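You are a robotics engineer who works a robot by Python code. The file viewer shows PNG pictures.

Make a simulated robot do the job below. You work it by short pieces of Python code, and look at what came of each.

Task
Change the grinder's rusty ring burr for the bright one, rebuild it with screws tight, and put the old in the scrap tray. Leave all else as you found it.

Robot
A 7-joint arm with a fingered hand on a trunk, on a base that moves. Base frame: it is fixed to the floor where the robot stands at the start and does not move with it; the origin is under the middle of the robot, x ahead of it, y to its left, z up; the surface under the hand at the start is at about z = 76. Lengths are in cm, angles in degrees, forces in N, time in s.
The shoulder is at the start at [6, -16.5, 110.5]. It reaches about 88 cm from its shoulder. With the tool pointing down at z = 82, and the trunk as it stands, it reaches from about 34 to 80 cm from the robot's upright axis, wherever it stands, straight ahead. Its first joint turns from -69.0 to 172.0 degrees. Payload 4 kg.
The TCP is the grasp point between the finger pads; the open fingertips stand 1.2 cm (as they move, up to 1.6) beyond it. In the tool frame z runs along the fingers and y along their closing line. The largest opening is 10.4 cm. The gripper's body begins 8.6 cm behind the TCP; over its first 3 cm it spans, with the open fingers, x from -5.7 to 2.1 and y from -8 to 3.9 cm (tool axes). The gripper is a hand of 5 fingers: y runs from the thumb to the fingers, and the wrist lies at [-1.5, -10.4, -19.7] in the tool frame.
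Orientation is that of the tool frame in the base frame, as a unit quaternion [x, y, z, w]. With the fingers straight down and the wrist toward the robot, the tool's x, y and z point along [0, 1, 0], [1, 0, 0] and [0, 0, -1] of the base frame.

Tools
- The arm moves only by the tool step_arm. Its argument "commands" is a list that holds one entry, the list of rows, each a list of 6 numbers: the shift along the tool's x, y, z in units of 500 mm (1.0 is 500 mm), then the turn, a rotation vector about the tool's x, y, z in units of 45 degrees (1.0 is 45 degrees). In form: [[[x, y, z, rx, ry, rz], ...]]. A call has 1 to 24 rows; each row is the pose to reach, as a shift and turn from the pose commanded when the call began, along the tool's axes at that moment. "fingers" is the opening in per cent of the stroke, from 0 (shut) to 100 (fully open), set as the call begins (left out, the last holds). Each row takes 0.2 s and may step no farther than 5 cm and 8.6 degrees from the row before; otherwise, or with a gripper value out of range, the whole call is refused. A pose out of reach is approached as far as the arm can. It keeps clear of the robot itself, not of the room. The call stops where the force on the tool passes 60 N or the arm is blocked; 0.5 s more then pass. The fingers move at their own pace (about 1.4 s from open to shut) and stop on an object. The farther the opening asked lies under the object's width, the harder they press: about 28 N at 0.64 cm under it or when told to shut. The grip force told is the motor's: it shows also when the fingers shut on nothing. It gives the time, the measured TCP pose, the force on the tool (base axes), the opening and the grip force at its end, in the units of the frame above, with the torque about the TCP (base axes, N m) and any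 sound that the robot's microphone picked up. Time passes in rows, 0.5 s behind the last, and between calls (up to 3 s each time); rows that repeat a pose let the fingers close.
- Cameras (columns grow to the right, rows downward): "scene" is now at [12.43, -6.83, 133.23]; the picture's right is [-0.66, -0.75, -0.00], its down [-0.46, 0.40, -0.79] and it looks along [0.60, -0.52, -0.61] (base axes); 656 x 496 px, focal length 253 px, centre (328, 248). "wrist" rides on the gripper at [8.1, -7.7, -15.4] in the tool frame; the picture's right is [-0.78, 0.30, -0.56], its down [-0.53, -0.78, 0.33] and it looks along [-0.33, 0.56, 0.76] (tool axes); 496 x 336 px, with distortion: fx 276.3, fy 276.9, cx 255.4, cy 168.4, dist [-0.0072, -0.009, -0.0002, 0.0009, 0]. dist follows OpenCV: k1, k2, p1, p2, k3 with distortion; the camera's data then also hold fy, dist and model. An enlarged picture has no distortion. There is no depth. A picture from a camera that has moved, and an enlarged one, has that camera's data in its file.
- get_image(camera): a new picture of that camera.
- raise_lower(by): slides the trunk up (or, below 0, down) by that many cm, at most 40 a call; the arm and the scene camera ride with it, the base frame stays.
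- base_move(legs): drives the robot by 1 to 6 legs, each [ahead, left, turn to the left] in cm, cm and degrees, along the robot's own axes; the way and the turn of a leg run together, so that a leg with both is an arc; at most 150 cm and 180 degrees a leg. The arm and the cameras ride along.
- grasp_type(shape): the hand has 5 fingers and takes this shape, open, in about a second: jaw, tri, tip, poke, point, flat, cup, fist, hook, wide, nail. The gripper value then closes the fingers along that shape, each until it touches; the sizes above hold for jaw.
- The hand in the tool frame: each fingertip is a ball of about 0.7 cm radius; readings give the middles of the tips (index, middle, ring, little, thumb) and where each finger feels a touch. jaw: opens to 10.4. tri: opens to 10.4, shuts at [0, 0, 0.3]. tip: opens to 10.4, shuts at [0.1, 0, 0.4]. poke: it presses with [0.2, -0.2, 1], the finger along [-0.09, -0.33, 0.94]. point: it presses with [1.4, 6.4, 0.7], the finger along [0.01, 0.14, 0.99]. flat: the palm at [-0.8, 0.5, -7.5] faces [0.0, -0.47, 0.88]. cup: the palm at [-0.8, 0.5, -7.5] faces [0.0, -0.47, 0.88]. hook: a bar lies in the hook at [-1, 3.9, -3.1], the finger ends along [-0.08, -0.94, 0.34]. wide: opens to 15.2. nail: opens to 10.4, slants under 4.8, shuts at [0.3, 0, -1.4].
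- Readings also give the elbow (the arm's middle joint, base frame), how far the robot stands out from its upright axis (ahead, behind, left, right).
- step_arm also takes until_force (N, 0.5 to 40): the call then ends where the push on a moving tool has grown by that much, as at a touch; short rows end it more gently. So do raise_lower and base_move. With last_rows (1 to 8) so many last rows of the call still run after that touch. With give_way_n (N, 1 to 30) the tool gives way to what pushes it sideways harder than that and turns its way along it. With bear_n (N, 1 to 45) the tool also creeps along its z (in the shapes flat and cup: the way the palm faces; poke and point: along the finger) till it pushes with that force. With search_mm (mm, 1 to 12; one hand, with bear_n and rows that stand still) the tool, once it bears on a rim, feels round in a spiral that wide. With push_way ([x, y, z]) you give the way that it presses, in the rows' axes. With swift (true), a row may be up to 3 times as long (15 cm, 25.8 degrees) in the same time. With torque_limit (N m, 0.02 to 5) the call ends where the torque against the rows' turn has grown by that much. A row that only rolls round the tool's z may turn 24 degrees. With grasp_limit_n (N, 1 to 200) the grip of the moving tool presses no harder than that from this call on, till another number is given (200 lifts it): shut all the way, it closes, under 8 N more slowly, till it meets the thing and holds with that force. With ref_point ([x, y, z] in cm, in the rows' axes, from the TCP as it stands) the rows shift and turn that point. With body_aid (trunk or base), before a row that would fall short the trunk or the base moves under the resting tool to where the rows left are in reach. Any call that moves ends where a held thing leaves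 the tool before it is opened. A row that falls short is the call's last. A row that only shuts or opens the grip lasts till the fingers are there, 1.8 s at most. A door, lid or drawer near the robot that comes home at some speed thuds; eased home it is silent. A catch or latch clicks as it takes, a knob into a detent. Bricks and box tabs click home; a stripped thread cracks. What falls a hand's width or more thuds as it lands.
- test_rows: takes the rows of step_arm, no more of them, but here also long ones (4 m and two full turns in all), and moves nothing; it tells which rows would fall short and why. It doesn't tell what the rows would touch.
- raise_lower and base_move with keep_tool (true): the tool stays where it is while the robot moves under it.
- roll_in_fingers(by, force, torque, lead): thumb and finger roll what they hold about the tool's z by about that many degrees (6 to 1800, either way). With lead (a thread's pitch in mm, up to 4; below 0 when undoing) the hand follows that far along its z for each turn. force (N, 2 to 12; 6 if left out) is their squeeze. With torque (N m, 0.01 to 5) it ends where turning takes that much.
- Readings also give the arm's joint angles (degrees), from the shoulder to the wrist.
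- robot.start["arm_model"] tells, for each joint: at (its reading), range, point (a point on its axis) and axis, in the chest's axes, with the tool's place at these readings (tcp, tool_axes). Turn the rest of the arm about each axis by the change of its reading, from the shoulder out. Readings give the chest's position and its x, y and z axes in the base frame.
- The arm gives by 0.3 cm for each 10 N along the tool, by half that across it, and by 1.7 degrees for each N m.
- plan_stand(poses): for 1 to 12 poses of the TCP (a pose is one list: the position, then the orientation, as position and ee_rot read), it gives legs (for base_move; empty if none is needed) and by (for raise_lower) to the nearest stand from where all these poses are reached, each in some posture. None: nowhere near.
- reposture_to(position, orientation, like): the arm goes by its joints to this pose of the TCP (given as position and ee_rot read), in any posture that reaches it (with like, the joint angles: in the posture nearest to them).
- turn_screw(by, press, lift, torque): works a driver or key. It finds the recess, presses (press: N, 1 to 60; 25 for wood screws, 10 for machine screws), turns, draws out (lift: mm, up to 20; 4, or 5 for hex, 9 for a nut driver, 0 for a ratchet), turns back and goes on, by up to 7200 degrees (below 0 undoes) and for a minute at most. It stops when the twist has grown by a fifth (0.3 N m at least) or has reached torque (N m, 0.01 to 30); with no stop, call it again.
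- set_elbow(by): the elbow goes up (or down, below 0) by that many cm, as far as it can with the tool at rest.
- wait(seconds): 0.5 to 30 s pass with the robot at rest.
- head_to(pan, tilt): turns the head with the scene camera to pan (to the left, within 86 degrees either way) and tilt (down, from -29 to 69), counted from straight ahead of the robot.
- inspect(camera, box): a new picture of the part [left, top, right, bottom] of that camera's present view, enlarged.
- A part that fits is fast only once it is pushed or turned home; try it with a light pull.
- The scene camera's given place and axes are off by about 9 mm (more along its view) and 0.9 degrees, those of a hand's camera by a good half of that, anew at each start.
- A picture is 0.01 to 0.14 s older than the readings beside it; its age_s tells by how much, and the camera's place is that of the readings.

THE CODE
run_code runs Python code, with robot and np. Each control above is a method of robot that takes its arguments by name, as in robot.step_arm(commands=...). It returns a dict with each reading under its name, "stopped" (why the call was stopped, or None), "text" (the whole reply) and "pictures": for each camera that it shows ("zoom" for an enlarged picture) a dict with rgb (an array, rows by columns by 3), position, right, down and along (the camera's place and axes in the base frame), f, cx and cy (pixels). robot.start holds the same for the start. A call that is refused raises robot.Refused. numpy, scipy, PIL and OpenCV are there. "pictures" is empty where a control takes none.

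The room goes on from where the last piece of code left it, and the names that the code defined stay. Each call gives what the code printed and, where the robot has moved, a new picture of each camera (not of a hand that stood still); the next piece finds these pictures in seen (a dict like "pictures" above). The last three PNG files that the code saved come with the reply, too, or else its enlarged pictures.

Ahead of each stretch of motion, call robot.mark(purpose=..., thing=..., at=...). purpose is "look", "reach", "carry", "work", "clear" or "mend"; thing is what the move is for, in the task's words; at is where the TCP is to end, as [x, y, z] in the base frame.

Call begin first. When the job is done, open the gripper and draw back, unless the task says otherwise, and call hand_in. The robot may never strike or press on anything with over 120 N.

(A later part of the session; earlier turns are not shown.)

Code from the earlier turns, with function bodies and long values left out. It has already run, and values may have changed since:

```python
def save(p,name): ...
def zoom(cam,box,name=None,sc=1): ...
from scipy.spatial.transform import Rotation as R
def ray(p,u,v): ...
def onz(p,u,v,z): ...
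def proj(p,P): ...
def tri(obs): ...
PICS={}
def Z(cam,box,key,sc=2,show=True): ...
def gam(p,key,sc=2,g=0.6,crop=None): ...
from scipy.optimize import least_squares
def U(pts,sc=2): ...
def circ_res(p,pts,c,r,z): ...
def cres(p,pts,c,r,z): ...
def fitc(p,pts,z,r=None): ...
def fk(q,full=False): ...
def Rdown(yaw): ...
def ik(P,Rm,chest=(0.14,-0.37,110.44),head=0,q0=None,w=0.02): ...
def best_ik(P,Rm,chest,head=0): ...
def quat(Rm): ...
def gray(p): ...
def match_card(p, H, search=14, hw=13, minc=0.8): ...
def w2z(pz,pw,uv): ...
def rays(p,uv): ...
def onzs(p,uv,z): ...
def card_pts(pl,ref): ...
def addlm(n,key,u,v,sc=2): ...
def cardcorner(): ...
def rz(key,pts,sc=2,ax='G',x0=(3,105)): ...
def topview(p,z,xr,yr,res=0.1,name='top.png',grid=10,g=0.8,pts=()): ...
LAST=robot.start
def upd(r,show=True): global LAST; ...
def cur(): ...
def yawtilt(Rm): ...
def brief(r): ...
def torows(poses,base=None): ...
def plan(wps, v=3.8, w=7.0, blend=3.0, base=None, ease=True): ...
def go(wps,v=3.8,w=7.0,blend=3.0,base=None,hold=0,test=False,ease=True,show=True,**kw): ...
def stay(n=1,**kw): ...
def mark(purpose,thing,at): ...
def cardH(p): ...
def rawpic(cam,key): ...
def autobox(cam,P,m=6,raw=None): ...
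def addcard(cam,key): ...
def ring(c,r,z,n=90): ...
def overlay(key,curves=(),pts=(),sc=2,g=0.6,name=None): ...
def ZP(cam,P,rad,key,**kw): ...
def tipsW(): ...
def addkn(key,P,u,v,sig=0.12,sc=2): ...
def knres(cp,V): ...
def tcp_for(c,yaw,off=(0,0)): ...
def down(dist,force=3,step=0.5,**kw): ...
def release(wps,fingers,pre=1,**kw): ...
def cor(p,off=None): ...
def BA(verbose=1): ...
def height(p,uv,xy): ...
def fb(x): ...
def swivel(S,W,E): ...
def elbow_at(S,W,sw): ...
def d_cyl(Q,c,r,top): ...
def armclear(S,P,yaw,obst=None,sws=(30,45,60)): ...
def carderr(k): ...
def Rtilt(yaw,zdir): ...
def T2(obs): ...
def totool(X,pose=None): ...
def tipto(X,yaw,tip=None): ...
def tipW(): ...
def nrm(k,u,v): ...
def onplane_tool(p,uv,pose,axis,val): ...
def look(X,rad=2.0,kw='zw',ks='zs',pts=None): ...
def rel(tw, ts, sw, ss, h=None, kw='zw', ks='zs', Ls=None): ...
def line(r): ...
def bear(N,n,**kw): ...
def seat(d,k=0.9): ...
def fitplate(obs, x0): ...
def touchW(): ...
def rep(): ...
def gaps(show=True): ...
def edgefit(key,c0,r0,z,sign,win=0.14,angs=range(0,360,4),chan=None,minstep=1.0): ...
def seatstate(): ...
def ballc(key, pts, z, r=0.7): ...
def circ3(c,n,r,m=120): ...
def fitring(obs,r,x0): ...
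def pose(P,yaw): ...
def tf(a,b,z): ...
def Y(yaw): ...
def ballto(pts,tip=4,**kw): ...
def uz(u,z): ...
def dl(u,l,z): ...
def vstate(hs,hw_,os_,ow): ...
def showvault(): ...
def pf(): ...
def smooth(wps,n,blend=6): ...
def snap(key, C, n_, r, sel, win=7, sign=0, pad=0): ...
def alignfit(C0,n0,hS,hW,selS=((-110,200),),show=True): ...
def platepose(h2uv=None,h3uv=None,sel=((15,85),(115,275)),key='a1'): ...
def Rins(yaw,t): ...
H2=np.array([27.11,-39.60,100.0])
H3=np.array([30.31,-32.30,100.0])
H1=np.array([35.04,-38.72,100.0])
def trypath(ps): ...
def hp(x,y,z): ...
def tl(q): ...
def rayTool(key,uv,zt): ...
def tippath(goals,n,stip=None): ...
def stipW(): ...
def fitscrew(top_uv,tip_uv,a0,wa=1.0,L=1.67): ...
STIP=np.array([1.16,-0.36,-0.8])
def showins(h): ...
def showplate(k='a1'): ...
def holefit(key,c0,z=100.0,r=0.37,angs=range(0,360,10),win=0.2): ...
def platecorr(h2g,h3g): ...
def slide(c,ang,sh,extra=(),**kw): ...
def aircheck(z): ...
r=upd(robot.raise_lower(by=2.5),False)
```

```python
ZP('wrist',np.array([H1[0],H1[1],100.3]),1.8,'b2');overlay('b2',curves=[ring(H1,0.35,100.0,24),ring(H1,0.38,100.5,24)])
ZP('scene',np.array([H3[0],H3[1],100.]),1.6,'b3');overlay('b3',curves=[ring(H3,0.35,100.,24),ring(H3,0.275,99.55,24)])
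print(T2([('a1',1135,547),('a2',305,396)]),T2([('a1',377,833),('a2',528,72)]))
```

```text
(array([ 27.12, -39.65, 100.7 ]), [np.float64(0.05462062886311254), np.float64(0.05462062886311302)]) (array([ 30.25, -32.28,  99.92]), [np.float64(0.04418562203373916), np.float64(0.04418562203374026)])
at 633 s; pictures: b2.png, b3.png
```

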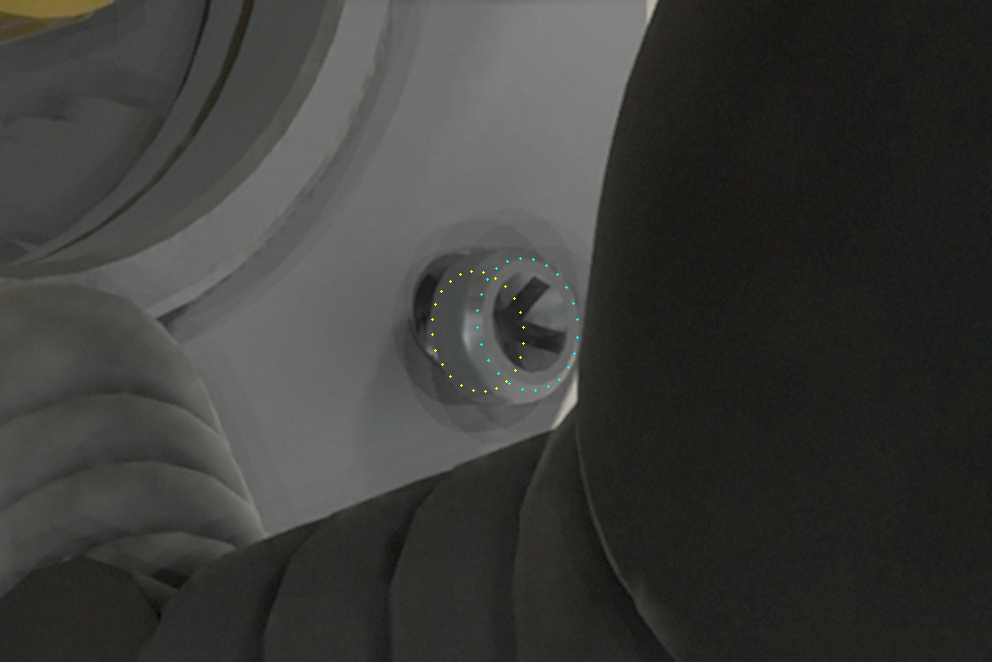

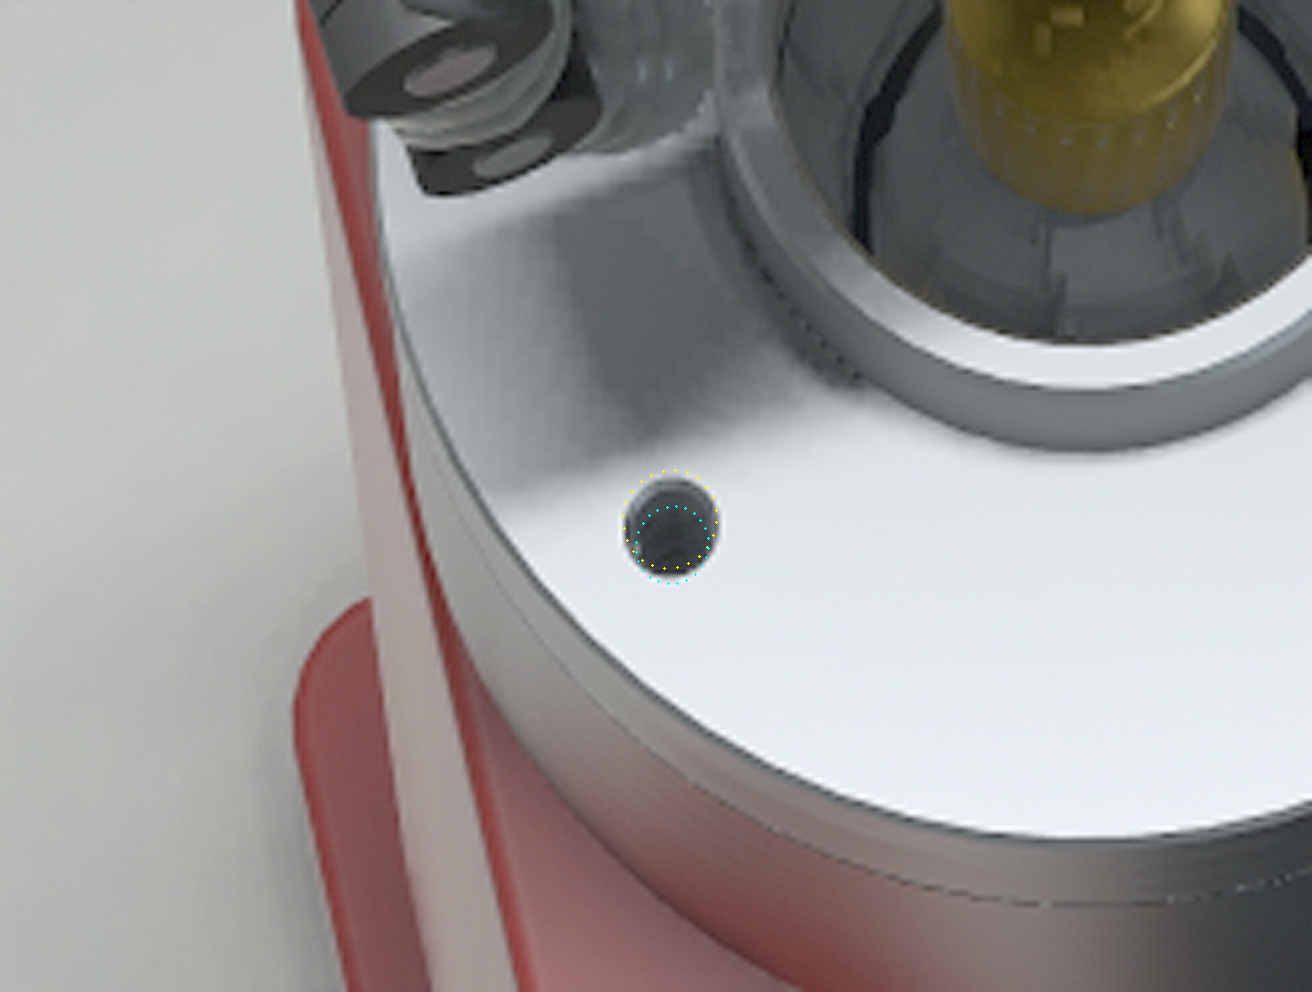

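```python
am=robot.start['arm_model'];print(am)
print(STIP)
def q(Rm): return list(map(float,R.from_matrix(Rm).as_quat()))
def ps_(P,Rm): return list(map(float,P))+q(Rm)
st=np.array([1.5,-0.3,-0.8])
for yaw in (-70,-50,-30,-10,6,25,45,70,100,124):
    Rm=Rins(yaw,75);P=np.array([*H3[:2],100.2])-Rm@st
    r=robot.plan_stand(poses=[ps_(P,Rm)])
    print(yaw,P.round(1),r['text'][:200].replace('\n',' | '))
```

```text
{'at': [11.75, 122.73, 20.07, 108.67, 115.82, -73.27, 27.66], 'range': [[-66.0, 170.0], [-23.0, 147.0], [-147.0, 147.0], [2.0, 144.0], [-164.0, 164.0], [-115.0, 115.0], [-172.0, 172.0]], 'point': [[5.89, -9.12, 0.03], [5.89, -16.12, 0.05], [4.76, -24.68, 5.48], [3.85, -44.28, 19.09], [12.9, -41.18, 23.26], [31.41, -31.48, 29.33], [34.72, -31.5, 24.94]], 'axis': [[0.0, -1.0, 0.0035], [-0.9789, -0.0007, -0.2046], [-0.1106, -0.8394, 0.5321], [-0.4976, 0.5102, 0.7015], [0.8504, 0.4461, 0.2788], [0.3704, -0.8841, 0.2849], [0.6026, -0.0047, -0.798]], 'slides': [False, False, False, False, False, False, False], 'tcp': [41.87, -30.09, 9.6], 'tool_axes': [[0.0001, 1.0, -0.0058], [1.0, -0.0001, 0.001], [0.001, -0.0058, -1.0]]}
[ 1.16 -0.36 -0.8 ]
-70 [ 29.3 -33.  101.4] legs: [] | by: -10.0
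-50 [ 29.6 -33.3 101.4] legs: [] | by: 0.0
-30 [ 30.  -33.5 101.4] legs: [] | by: 0.0
-10 [ 30.4 -33.5 101.4] legs: [] | by: 0.0
6 [ 30.7 -33.4 101.4] legs: [] | by: 0.0
25 [ 31.1 -33.2 101.4] legs: [] | by: 0.0
45 [ 31.3 -32.9 101.4] legs: [] | by: 0.0
70 [ 31.5 -32.4 101.4] legs: [] | by: 0.0
100 [ 31.4 -31.8 101.4] legs: [] | by: 0.0
124 [ 31.1 -31.4 101.4] legs: [] | by: 0.0
at 633 s; pictures: scene, wrist
```

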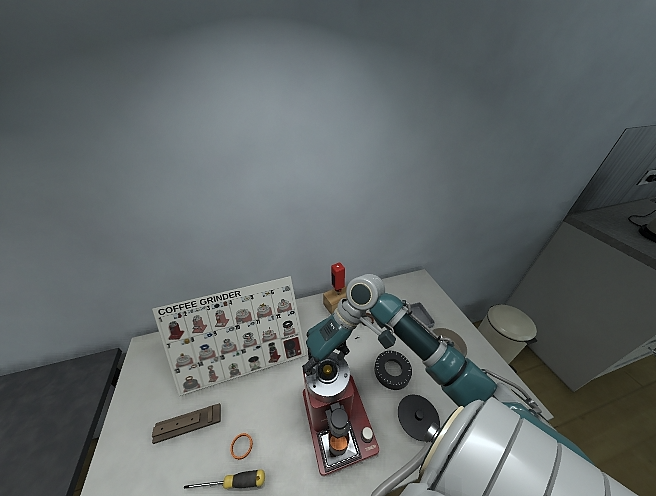

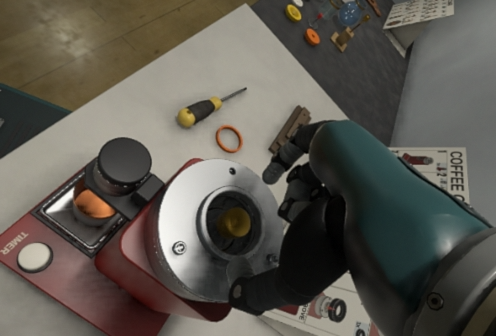

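```python
AT=np.array(am['at']);PT=np.array(am['point']);AXS=np.array(am['axis']);AXS/=np.linalg.norm(AXS,axis=1)[:,None];RG=np.array(am['range'])
T0p=np.array(am['tcp']);T0R=np.array(am['tool_axes']).T
def fk(qd,chest=None):
    Rr=np.eye(3);t=np.zeros(3);pts=[]
    for i in range(7):
        pts.append(Rr@PT[i]+t)
        Ri=R.from_rotvec(AXS[i]*np.radians(qd[i]-AT[i])).as_matrix()
        t=t+Rr@(PT[i]-Ri@PT[i]);Rr=Rr@Ri
    C=np.array(LAST['chest position']) if chest is None else np.array(chest);CA=np.array(LAST['chest axes']).T
    return C+CA@(Rr@T0p+t),CA@Rr@T0R,[C+CA@p for p in pts]
P,Rm,pts=fk(LAST['joint angles']);print(P,cur()[0],pts[3],LAST['elbow'])
def ik(P,Rm,q0,chest=None,wq=0.01):
    def f(x):
        p,r,_=fk(x,chest)
        return np.r_[p-P,np.degrees(R.from_matrix(r.T@Rm).as_rotvec())*0.5,wq*(x-q0)]
    s=least_squares(f,np.clip(q0,RG[:,0]+0.1,RG[:,1]-0.1),bounds=(RG[:,0],RG[:,1]))
    return s.x,np.abs(s.fun[:6]).max()
rng=np.random.default_rng(0)
for yaw in (-50,-30,-10,6,25,45,70,100):
    Rm=Rins(yaw,75);P=np.array([*H3[:2],100.2])-Rm@st
    sols=[]
    for k in range(14):
        q0=np.array(LAST['joint angles']) if k==0 else rng.uniform(RG[:,0],RG[:,1])
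        x_,e_=ik(P,Rm,q0,wq=0.001)
        if e_<0.2: sols.append((min((x_-RG[:,0]).min(),(RG[:,1]-x_).min()),x_,fk(x_)[2][3]))
    sols.sort(key=lambda s:-s[0])
    print('yaw',yaw)
    for s_ in sols[:4]: print('   ',round(s_[0]),s_[1].round(0),s_[2].round(0))
```

```text
[ 30.98 -36.68 103.15] [ 31.17 -36.93 102.95] [ -0.8  -49.2  115.22] [-0.73, -49.1, 115.02]
yaw -50
    0 [   3.  -23.    1.   86.   79.  102. -168.] [  5. -14. 110.]
    0 [   4.  -11.  -12.   86.  -88. -115.   11.] [  6. -21. 108.]
    0 [   3.  -23.    1.   86.   79.  102. -168.] [  5. -14. 110.]
    0 [  79.   10. -141.   86.   88. -115.  105.] [ 34. -32. 134.]
yaw -30
    1 [  -1.    4.  -31.   97.  -76. -114.    9.] [  3. -29. 107.]
    0 [  81.    6. -147.   97.   77. -113.  107.] [ 35. -30. 134.]
    0 [  -0.    5.  -32.   97.  -75. -115.   10.] [  3. -29. 107.]
    0 [  -0.    5.  -32.   97.  -75. -115.   10.] [  3. -29. 107.]
yaw -10
    8 [  -4.   16.  -43.  107.  -70. -107.   10.] [  0. -36. 108.]
    0 [   2.   22.  -51.  107.  -63. -115.   13.] [  4. -39. 109.]
    0 [   2.   22.  -51.  107.  -62. -115.   13.] [  4. -39. 109.]
    0 [   2.   22.  -51.  107.  -62. -115.   13.] [  4. -39. 109.]
yaw 6
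    16 [ -7.  26. -49. 114. -67. -99.  12.] [ -1. -41. 110.]
    6 [   3.   33.  -62.  114.  122.  109. -163.] [  4. -44. 112.]
    0 [  10.   35.  -71.  114.  -53. -115.   22.] [  7. -46. 113.]
    0 [  10.   35.  -71.  114.  -53. -115.   22.] [  7. -46. 113.]
yaw 25
    23 [-31.  17. -26. 121. -78. -58.   7.] [-14. -37. 112.]
    23 [-26.  26. -33. 121. -74. -67.   9.] [-10. -41. 113.]
    23 [-35.   6. -17. 121. -83. -45.   4.] [-17. -30. 113.]
    23 [-18.  34. -44. 121. -69. -78.  13.] [ -6. -45. 113.]
yaw 45
    20 [-36.  33. -23. 124. -76. -43.  15.] [-14. -45. 117.]
    20 [-36.  33. -24. 124. -76. -43.  15.] [-14. -45. 117.]
    20 [ 10.  58. -84. 124. -63. -83.  31.] [  5. -55. 122.]
    20 [ 10.  58. -83. 124. -63. -83.  31.] [  5. -55. 122.]
yaw 70
    22 [-22.  66. -46. 122. -86. -45.  45.] [ -3. -58. 127.]
    22 [-32.  61. -34. 122. -89. -38.  44.] [ -6. -57. 126.]
    22 [ 20.  72. -95. 122. -80. -61.  47.] [  6. -59. 130.]
    22 [  30.   71. -107.  122.  -78.  -64.   48.] [  7. -59. 130.]
yaw 100
    32 [ -1.  79. -65. 112.  49.  38. -88.] [  2. -61. 133.]
    32 [ 28.  80. -97. 112.  56.  42. -93.] [  5. -61. 134.]
    32 [  36.   80. -106.  112.   58.   43.  -94.] [  6. -61. 135.]
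    25 [  50.   79. -122.  112.   61.   46.  -96.] [  7. -60. 135.]
at 633 s; pictures: none, as the robot has not moved
```

```python
S3h=np.array([41.44,-61.71]);S3t=np.array([41.83,-60.27])
yaw3=np.degrees(np.arctan2(*(S3t-S3h)[::-1]))-90;print(yaw3)
Pg=np.r_[S3h,84.0]-Rdown(yaw3)@np.array([0.25,-0.1,0]);print(Pg)
Rm=Rins(25,75);Pi=np.array([*H3[:2],101.5])-Rm@st
P0,R0=cur()
ps=[(P0+[0,0,3],R0),(np.array([38,-52,105.]),Rdown(25)),(np.r_[Pg[:2],97],Rdown(yaw3)),(Pg,Rdown(yaw3)),(np.r_[Pg[:2],100],Rdown(yaw3)),(np.array([35,-44,110.]),Rins(0,30)),(Pi+[0,0,5],Rm),(Pi,Rm)]
print(robot.test_rows(commands=[torows(ps)])['text'])
```

```text
-15.154068050312645
[ 41.47 -61.98  84.  ]
every row is in reach
fingertips at the last pose, as now bent (base frame): [[34.2, -31.2, 102.9], [28.9, -29.2, 104.9], [28.4, -28.9, 106.7], [28.0, -28.8, 107.9], [27.3, -34.2, 103.0]]
at 633 s; pictures: scene, wrist
```

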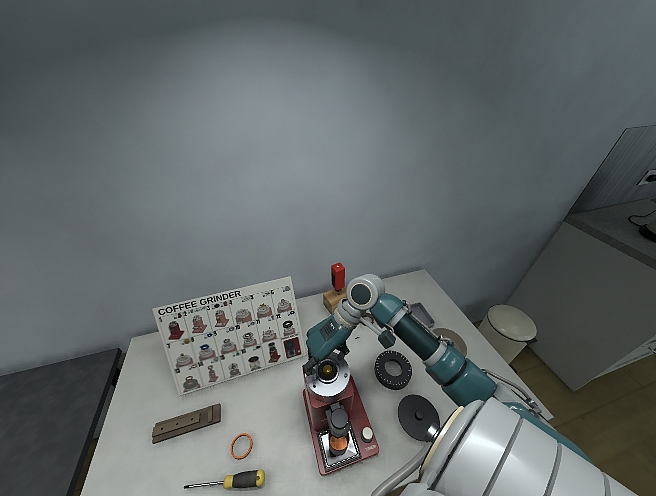

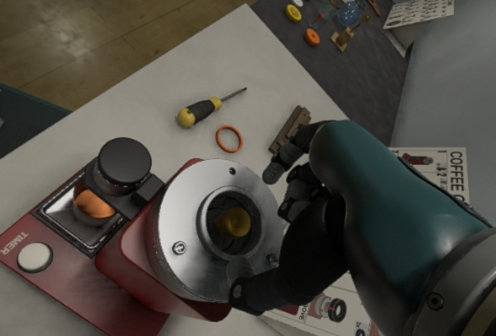

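```python
mark('reach','screw 3',[Pg[0],Pg[1],75.5])
ps=smooth([(P0+[0.5,-1,3.5],R0),(np.array([38,-53,105.]),Rdown(25)),(np.r_[Pg[:2],96],Rdown(yaw3)),(Pg,Rdown(yaw3))],23,blend=6)
r=upd(robot.step_arm(commands=[torows(ps)],fingers=17),False);line(r);pf();print(r['joint angles'],r['elbow'],r['chest position'])
ZP('scene',np.array([41.6,-61.0,76.3]),2.5,'a1');overlay('a1',pts=[np.r_[S3h,76.46],np.r_[S3t,76.25]])
ZP('wrist',np.array([41.6,-61.0,76.3]),2.5,'a2');overlay('a2',pts=[np.r_[S3h,76.46],np.r_[S3t,76.25]])
```

```text
Traceback (most recent call last):
  File "code241", line 4, in <module>
    r=upd(robot.step_arm(commands=[torows(ps)],fingers=17),False);line(r);pf();print(r['joint angles'],r['elbow'],r['chest position'])
          ~~~~~~~~~~~~~~^^^^^^^^^^^^^^^^^^^^^^^^^^^^^^^^^^
Refused: row 9 steps farther than a row can; nothing moved
at 633 s; pictures: scene, wrist
```

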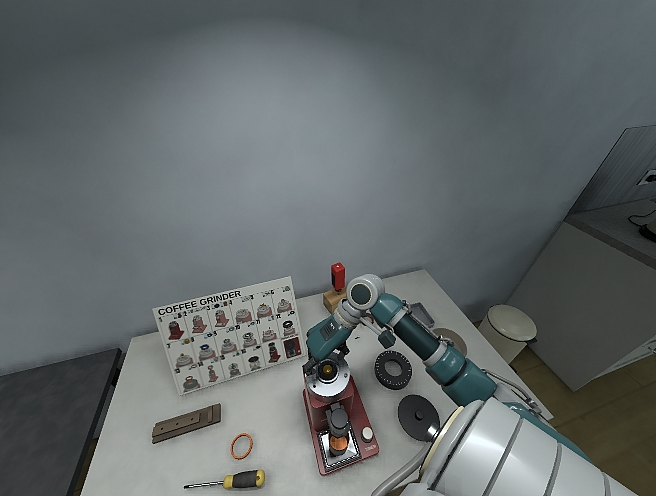

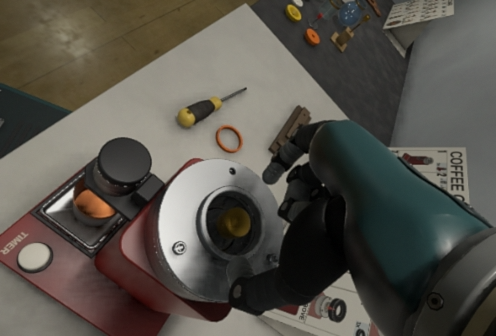

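```python
r=go([(P0+[0.5,-1,3.5],R0),(np.array([38,-53,105.]),Rdown(25)),(np.r_[Pg[:2],96],Rdown(yaw3)),(Pg,Rdown(yaw3))],v=3.8,w=7.0,blend=5,fingers=17,show=False);line(r);pf();print(r['joint angles'],r['elbow'],r['chest position'])
ZP('scene',np.array([41.6,-61.0,76.3]),2.5,'a1');overlay('a1',pts=[np.r_[S3h,76.46],np.r_[S3t,76.25]])
ZP('wrist',np.array([41.6,-61.0,76.3]),2.5,'a2');overlay('a2',pts=[np.r_[S3h,76.46],np.r_[S3t,76.25]])
```

```text
t 637.9 P [41.33, -62.1, 84.35] F [0.0, -0.1, 0.4] mean None T [-0.04, -0.02, 0.0] None None
   [0.23, 1.66, -1.27] [0.16, -1.68, -1.36] None 1.74 0.1
[2.6, 25.3, 26.1, 65.9, 35.9, -45.5, -24.3] [4.79, -42.89, 111.05] [-4.4, -11.43, 141.38]
at 638 s; pictures: scene, wrist, a1.png, a2.png
```

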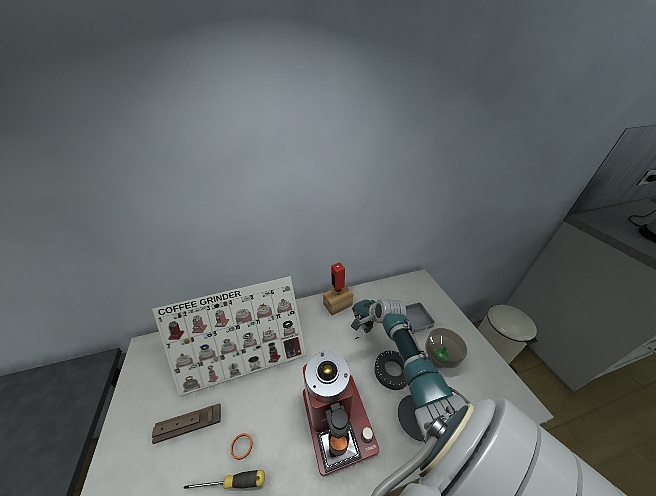

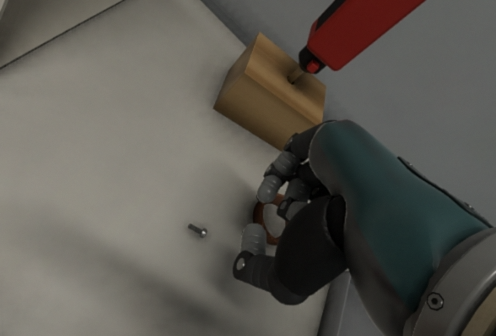

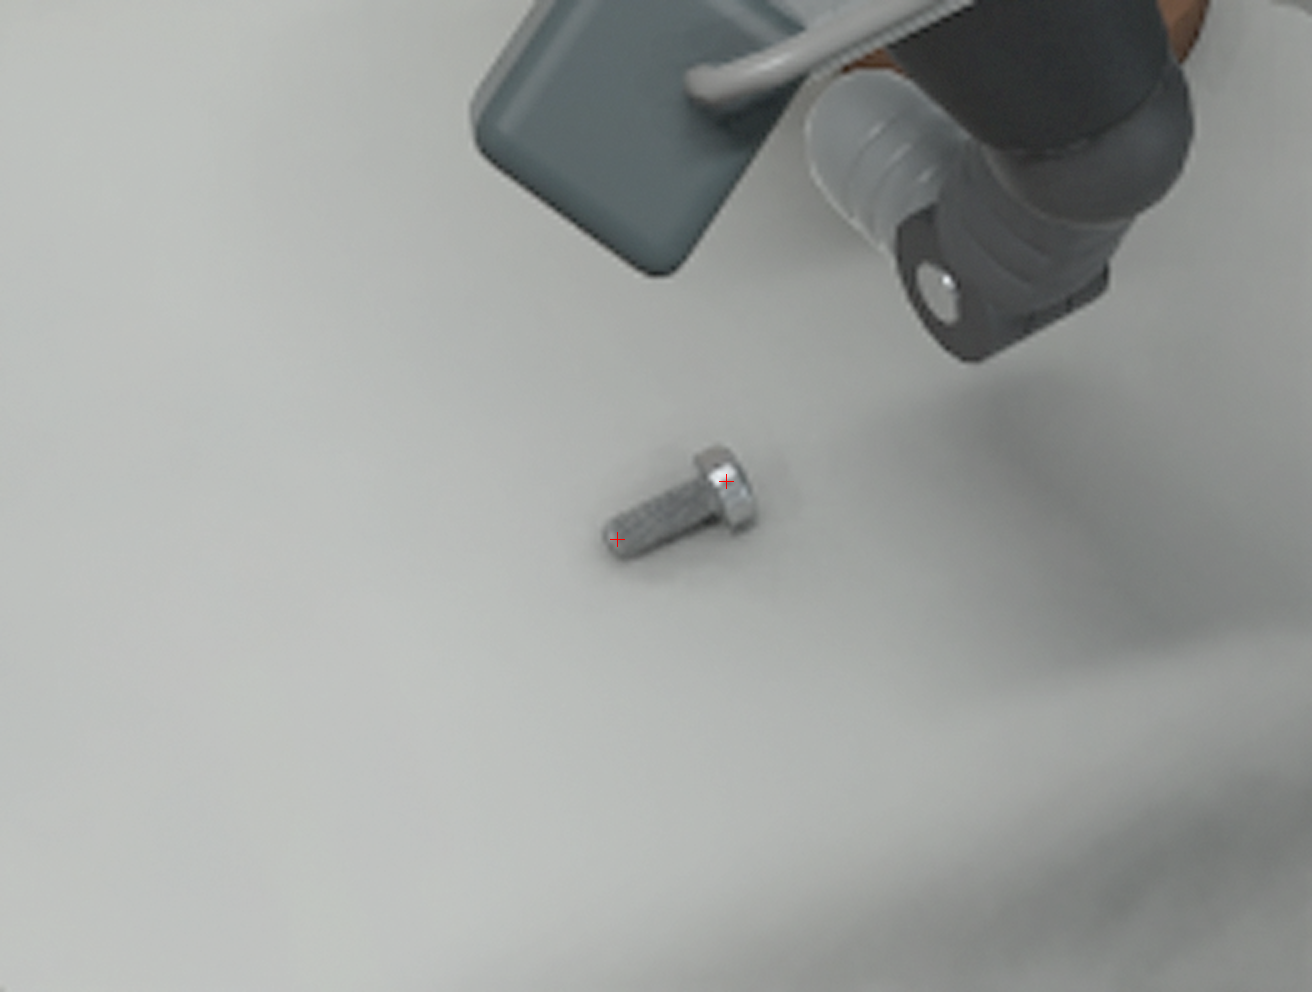

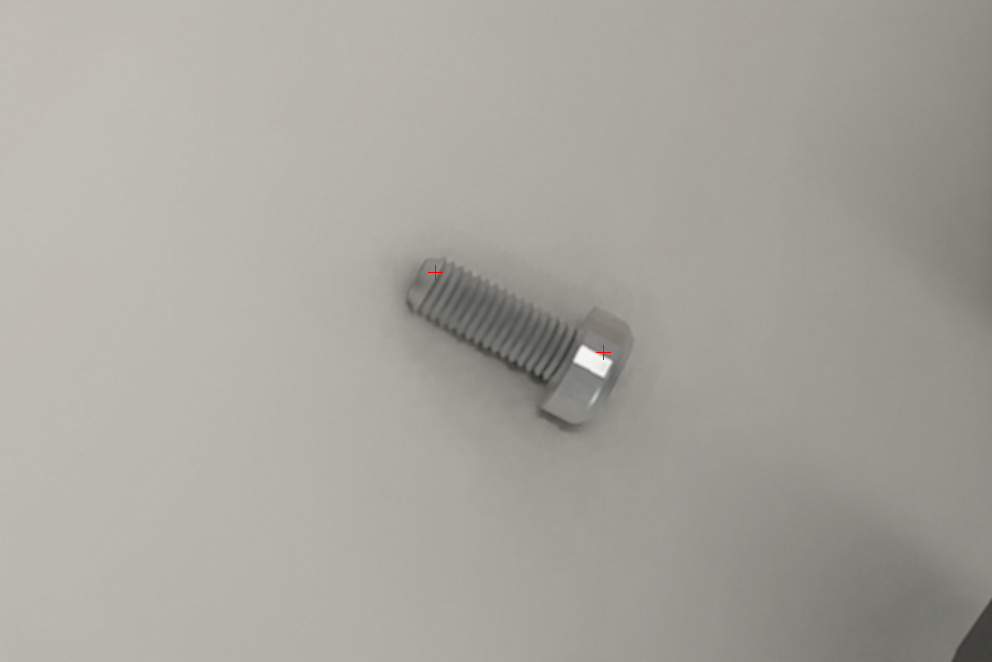

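```python
h_=T2([('a1',727,490),('a2',586,367)]);t_=T2([('a1',615,543),('a2',424,281)]);print(h_,t_)
print(onzs(cor(PICS['a2']),U([(586,367)]),76.44),onzs(cor(PICS['a2']),U([(424,281)]),76.22))
showplate('a1')
```

```text
(array([ 41.2 , -61.42,  76.86]), [np.float64(0.0021171014262422534), np.float64(0.00211710142624856)]) (array([ 41.67, -60.06,  76.58]), [np.float64(0.0193059934445443), np.float64(0.01930599344453816)])
[[ 41.3  -61.59  76.44]] [[ 41.75 -60.2   76.22]]
at 638 s; pictures: a1.png
```

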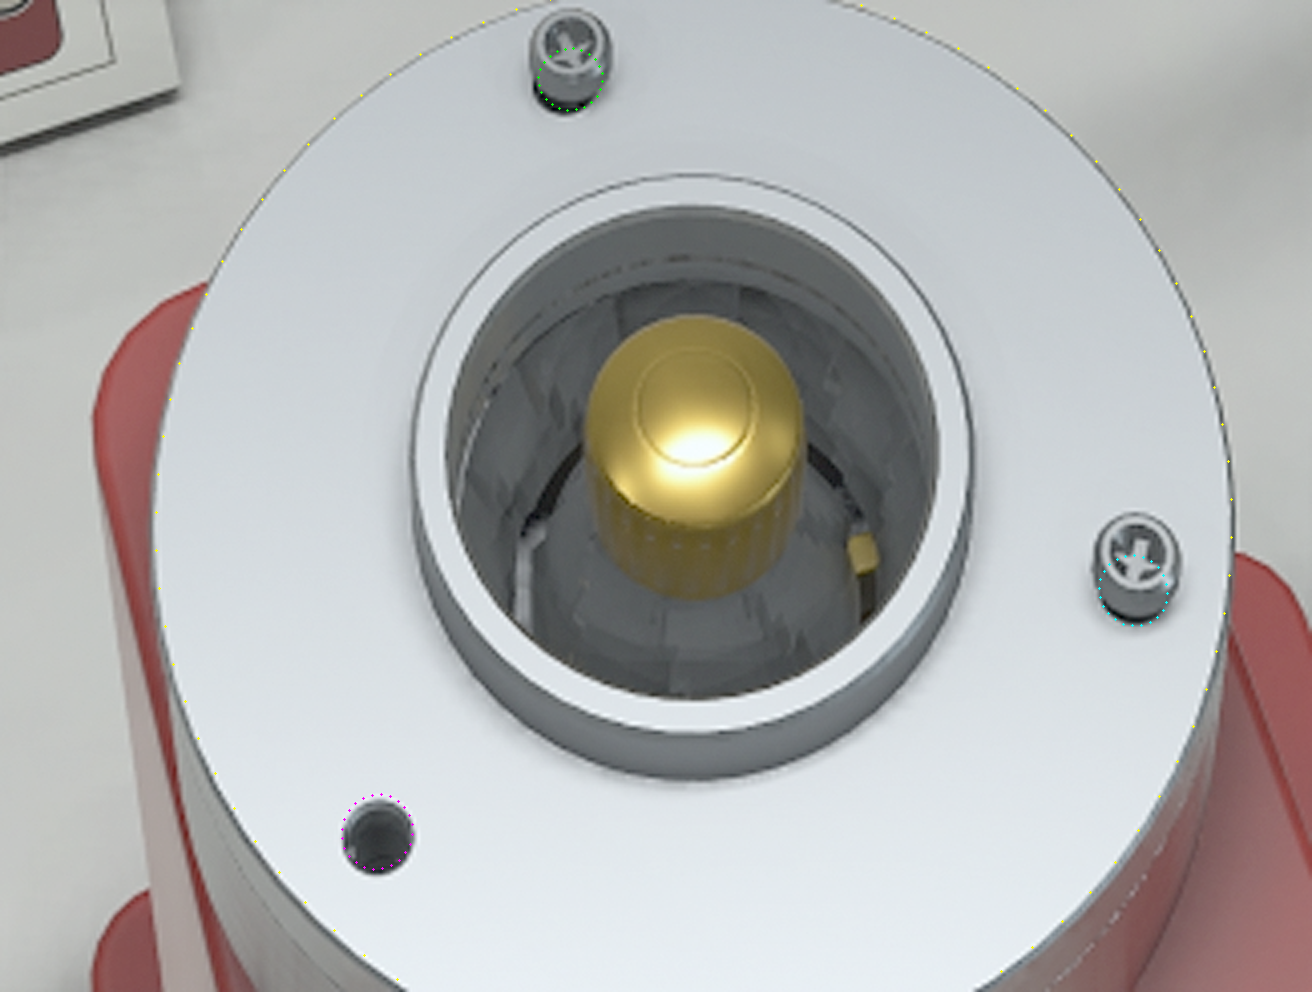

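```python
r=upd(robot.raise_lower(by=-6.8),False);line(r);pf()
ZP('wrist',np.array([41.55,-61.0,76.6]),2.5,'a2');overlay('a2',pts=[np.array([41.33,-61.62,76.44]),np.array([41.78,-60.22,76.22])])
```

```text
t 639.4 P [41.31, -62.13, 77.43] F [0.8, -1.0, -0.4] mean None T [0.02, -0.02, 0.0] None None
   [0.23, 1.66, -1.27] [0.16, -1.68, -1.36] None 1.74 0.1
at 639 s; pictures: scene, wrist, a2.png
```

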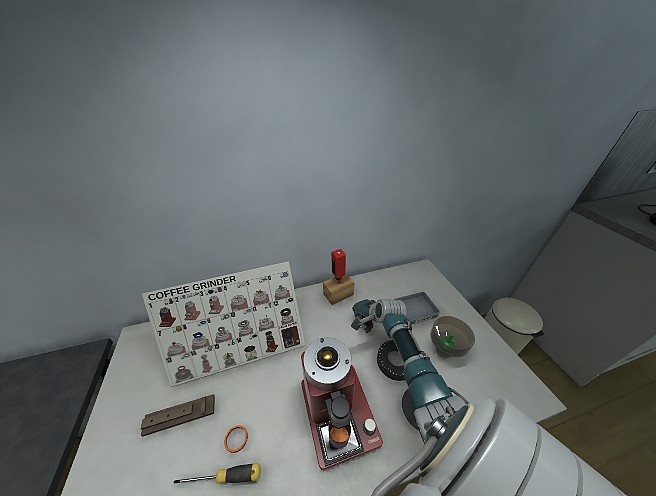

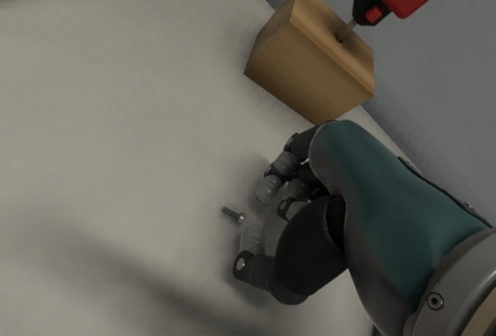

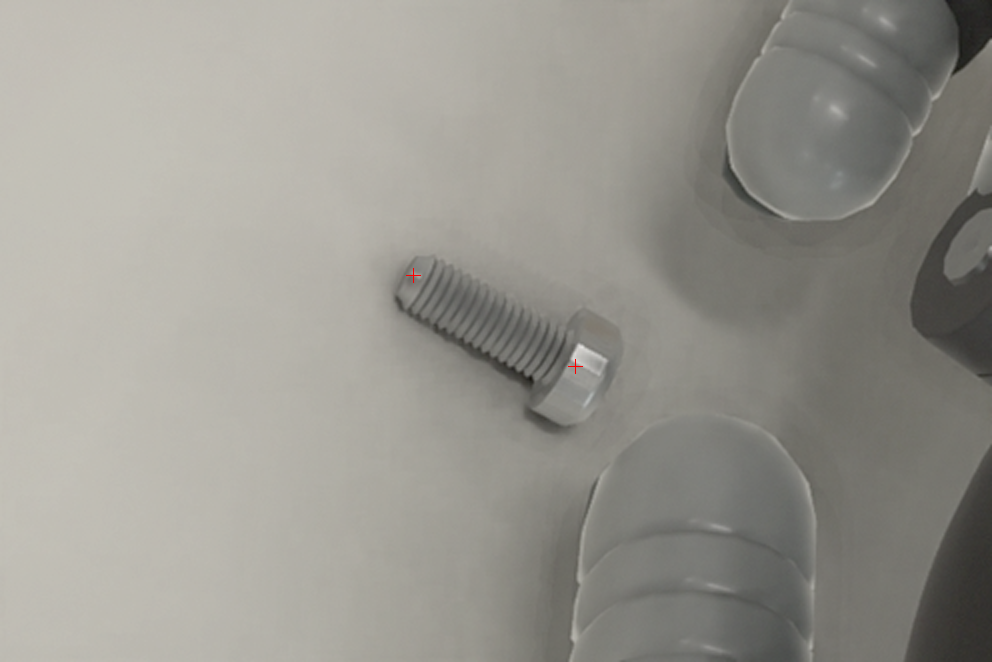

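```python
hd=np.array([41.33,-61.62,76.44]);P,Rm=cur();print((hd-P)@Rm)
Pg=tcp_for([hd[0],hd[1],75.55],-18,(0.22,-0.05));print(Pg)
ps=[(P*0.4+Pg*0.6+[0,0,0.4],Rdown(-17)),(Pg+[0,0,0.5],Rdown(-18)),(Pg+[0,0,0.1],Rdown(-18)),(Pg,Rdown(-18))]
r=upd(robot.step_arm(commands=[torows(ps)],until_force=3),False);line(r);pf()
P,Rm=cur();print((hd-P)@Rm)
ZP('wrist',np.array([41.55,-61.3,76.4]),2.5,'a2');overlay('a2',pts=[hd,np.array([41.78,-60.22,76.22])])
```

```text
[ 0.5  -0.12  0.99]
[ 41.31 -61.84  75.55]
  t 640.6 P [41.35, -61.97, 75.68] F [-0.4, 0.0, -0.5] mean None T [-0.02, 0.03, 0.0] None None
   [0.23, 1.66, -1.27] [0.16, -1.68, -1.36] None 1.74 0.1
[ 0.33 -0.13 -0.76]
at 641 s; pictures: scene, wrist, a2.png
```

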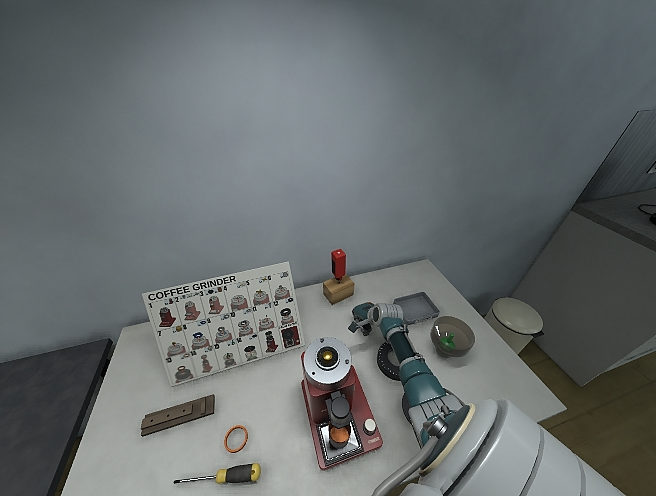

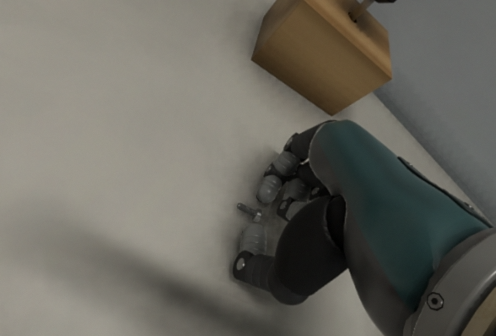

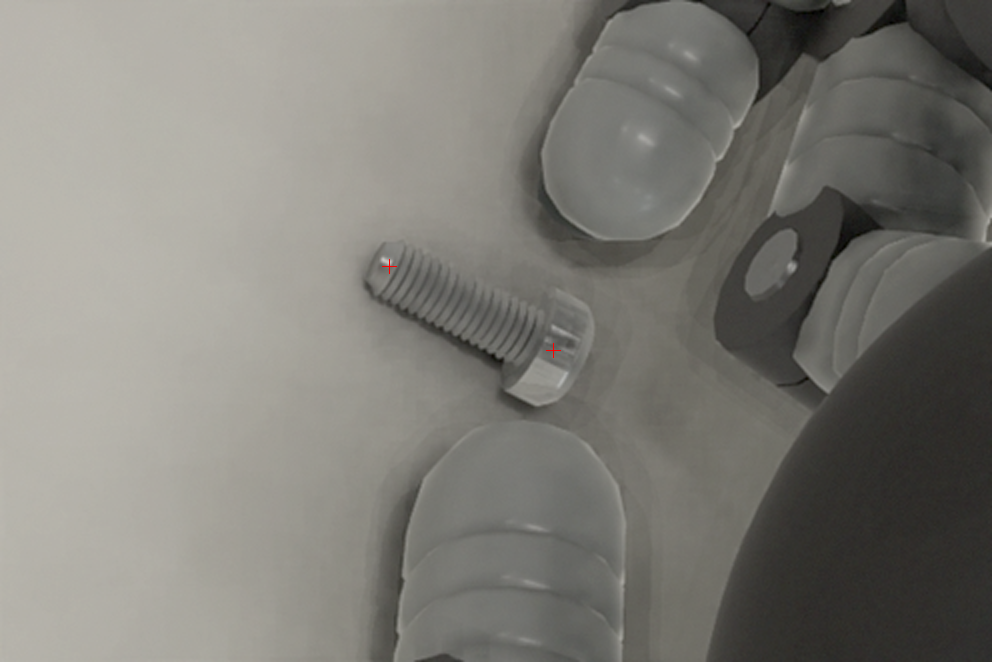

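```python
mark('work','screw 3',[41.35,-61.85,75.4])
P,Rm=cur()
ps=[(P+Rm@np.array([0.13,-0.05,0.2]),Rm)]*3
r=upd(robot.step_arm(commands=[torows(ps)],bear_n=3),False);line(r);pf()
P,Rm=cur();print((hd-P)@Rm)
r=bear(3,7,fingers=0,grasp_limit_n=5);pf()
P,Rm=cur();print((hd-P)@Rm)
ZP('wrist',np.array([41.55,-61.3,76.4]),2.5,'a2');overlay('a2',pts=[hd,np.array([41.78,-60.22,76.22])])
```

```text
t 641.5 P [41.43, -61.91, 75.27] F [0.2, -0.2, 3.9] mean [0.53, -0.43, 2.08] T [-0.03, -0.07, 0.02] None None
   [0.29, 1.65, -1.39] [0.2, -1.63, -1.5] [[0.64, 1.45, -0.68], None, None, None, None] 1.82 0.1
[ 0.25 -0.19 -1.17]
  t 643.9 P [41.44, -61.86, 75.26] F [0.8, 0.5, 3.9] mean [0.44, -0.13, 3.02] T [-0.02, -0.03, 0.0] None None
   [0.33, 0.86, -1.37] [0.31, -1.03, -1.62] [[0.28, 0.57, -0.97], None, None, None, [0.09, -0.53, -1.48]] 0.51 5.1
[ 0.2  -0.18 -1.18]
at 644 s; pictures: scene, wrist, a2.png
```

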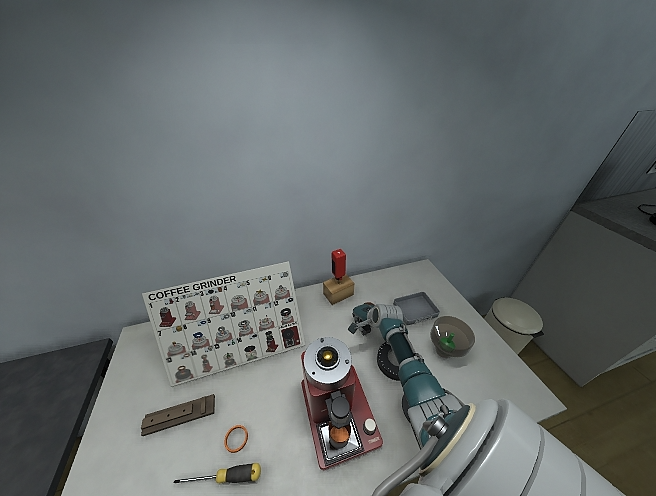

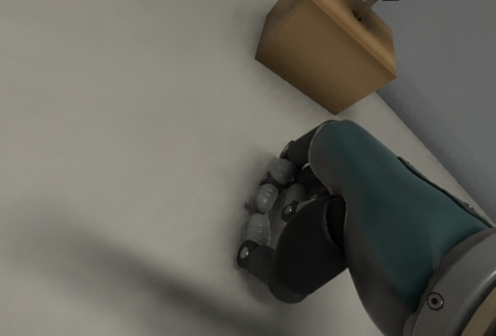

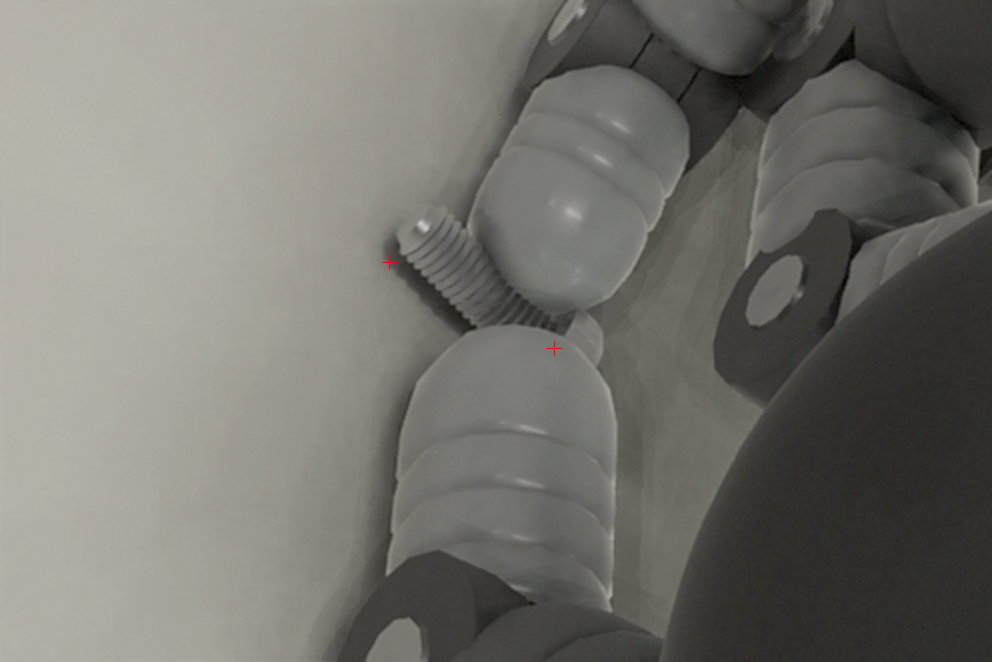

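```python
mark('carry','screw 3',[H3[0],H3[1],101.5])
r=upd(robot.raise_lower(by=6.7),False);line(r);pf();print(r['chest position'])
P,Rm=cur()
ZP('wrist',P+Rm@np.array([0.7,0,-1.1]),1.8,'a2');overlay('a2')
ZP('scene',P+Rm@np.array([0.7,0,-1.1]),2.5,'a1');overlay('a1')
```

```text
t 645.2 P [41.34, -61.58, 81.67] F [0.3, -1.0, 0.7] mean None T [-0.03, 0.06, 0.0] None None
   [0.33, 0.86, -1.37] [0.27, -1.11, -1.56] [[0.12, 0.21, -1.09], None, None, None, [0.14, -0.54, -1.42]] 0.39 2.6
[-4.24, -11.39, 141.15]
at 645 s; pictures: scene, wrist, a2.png, a1.png
```

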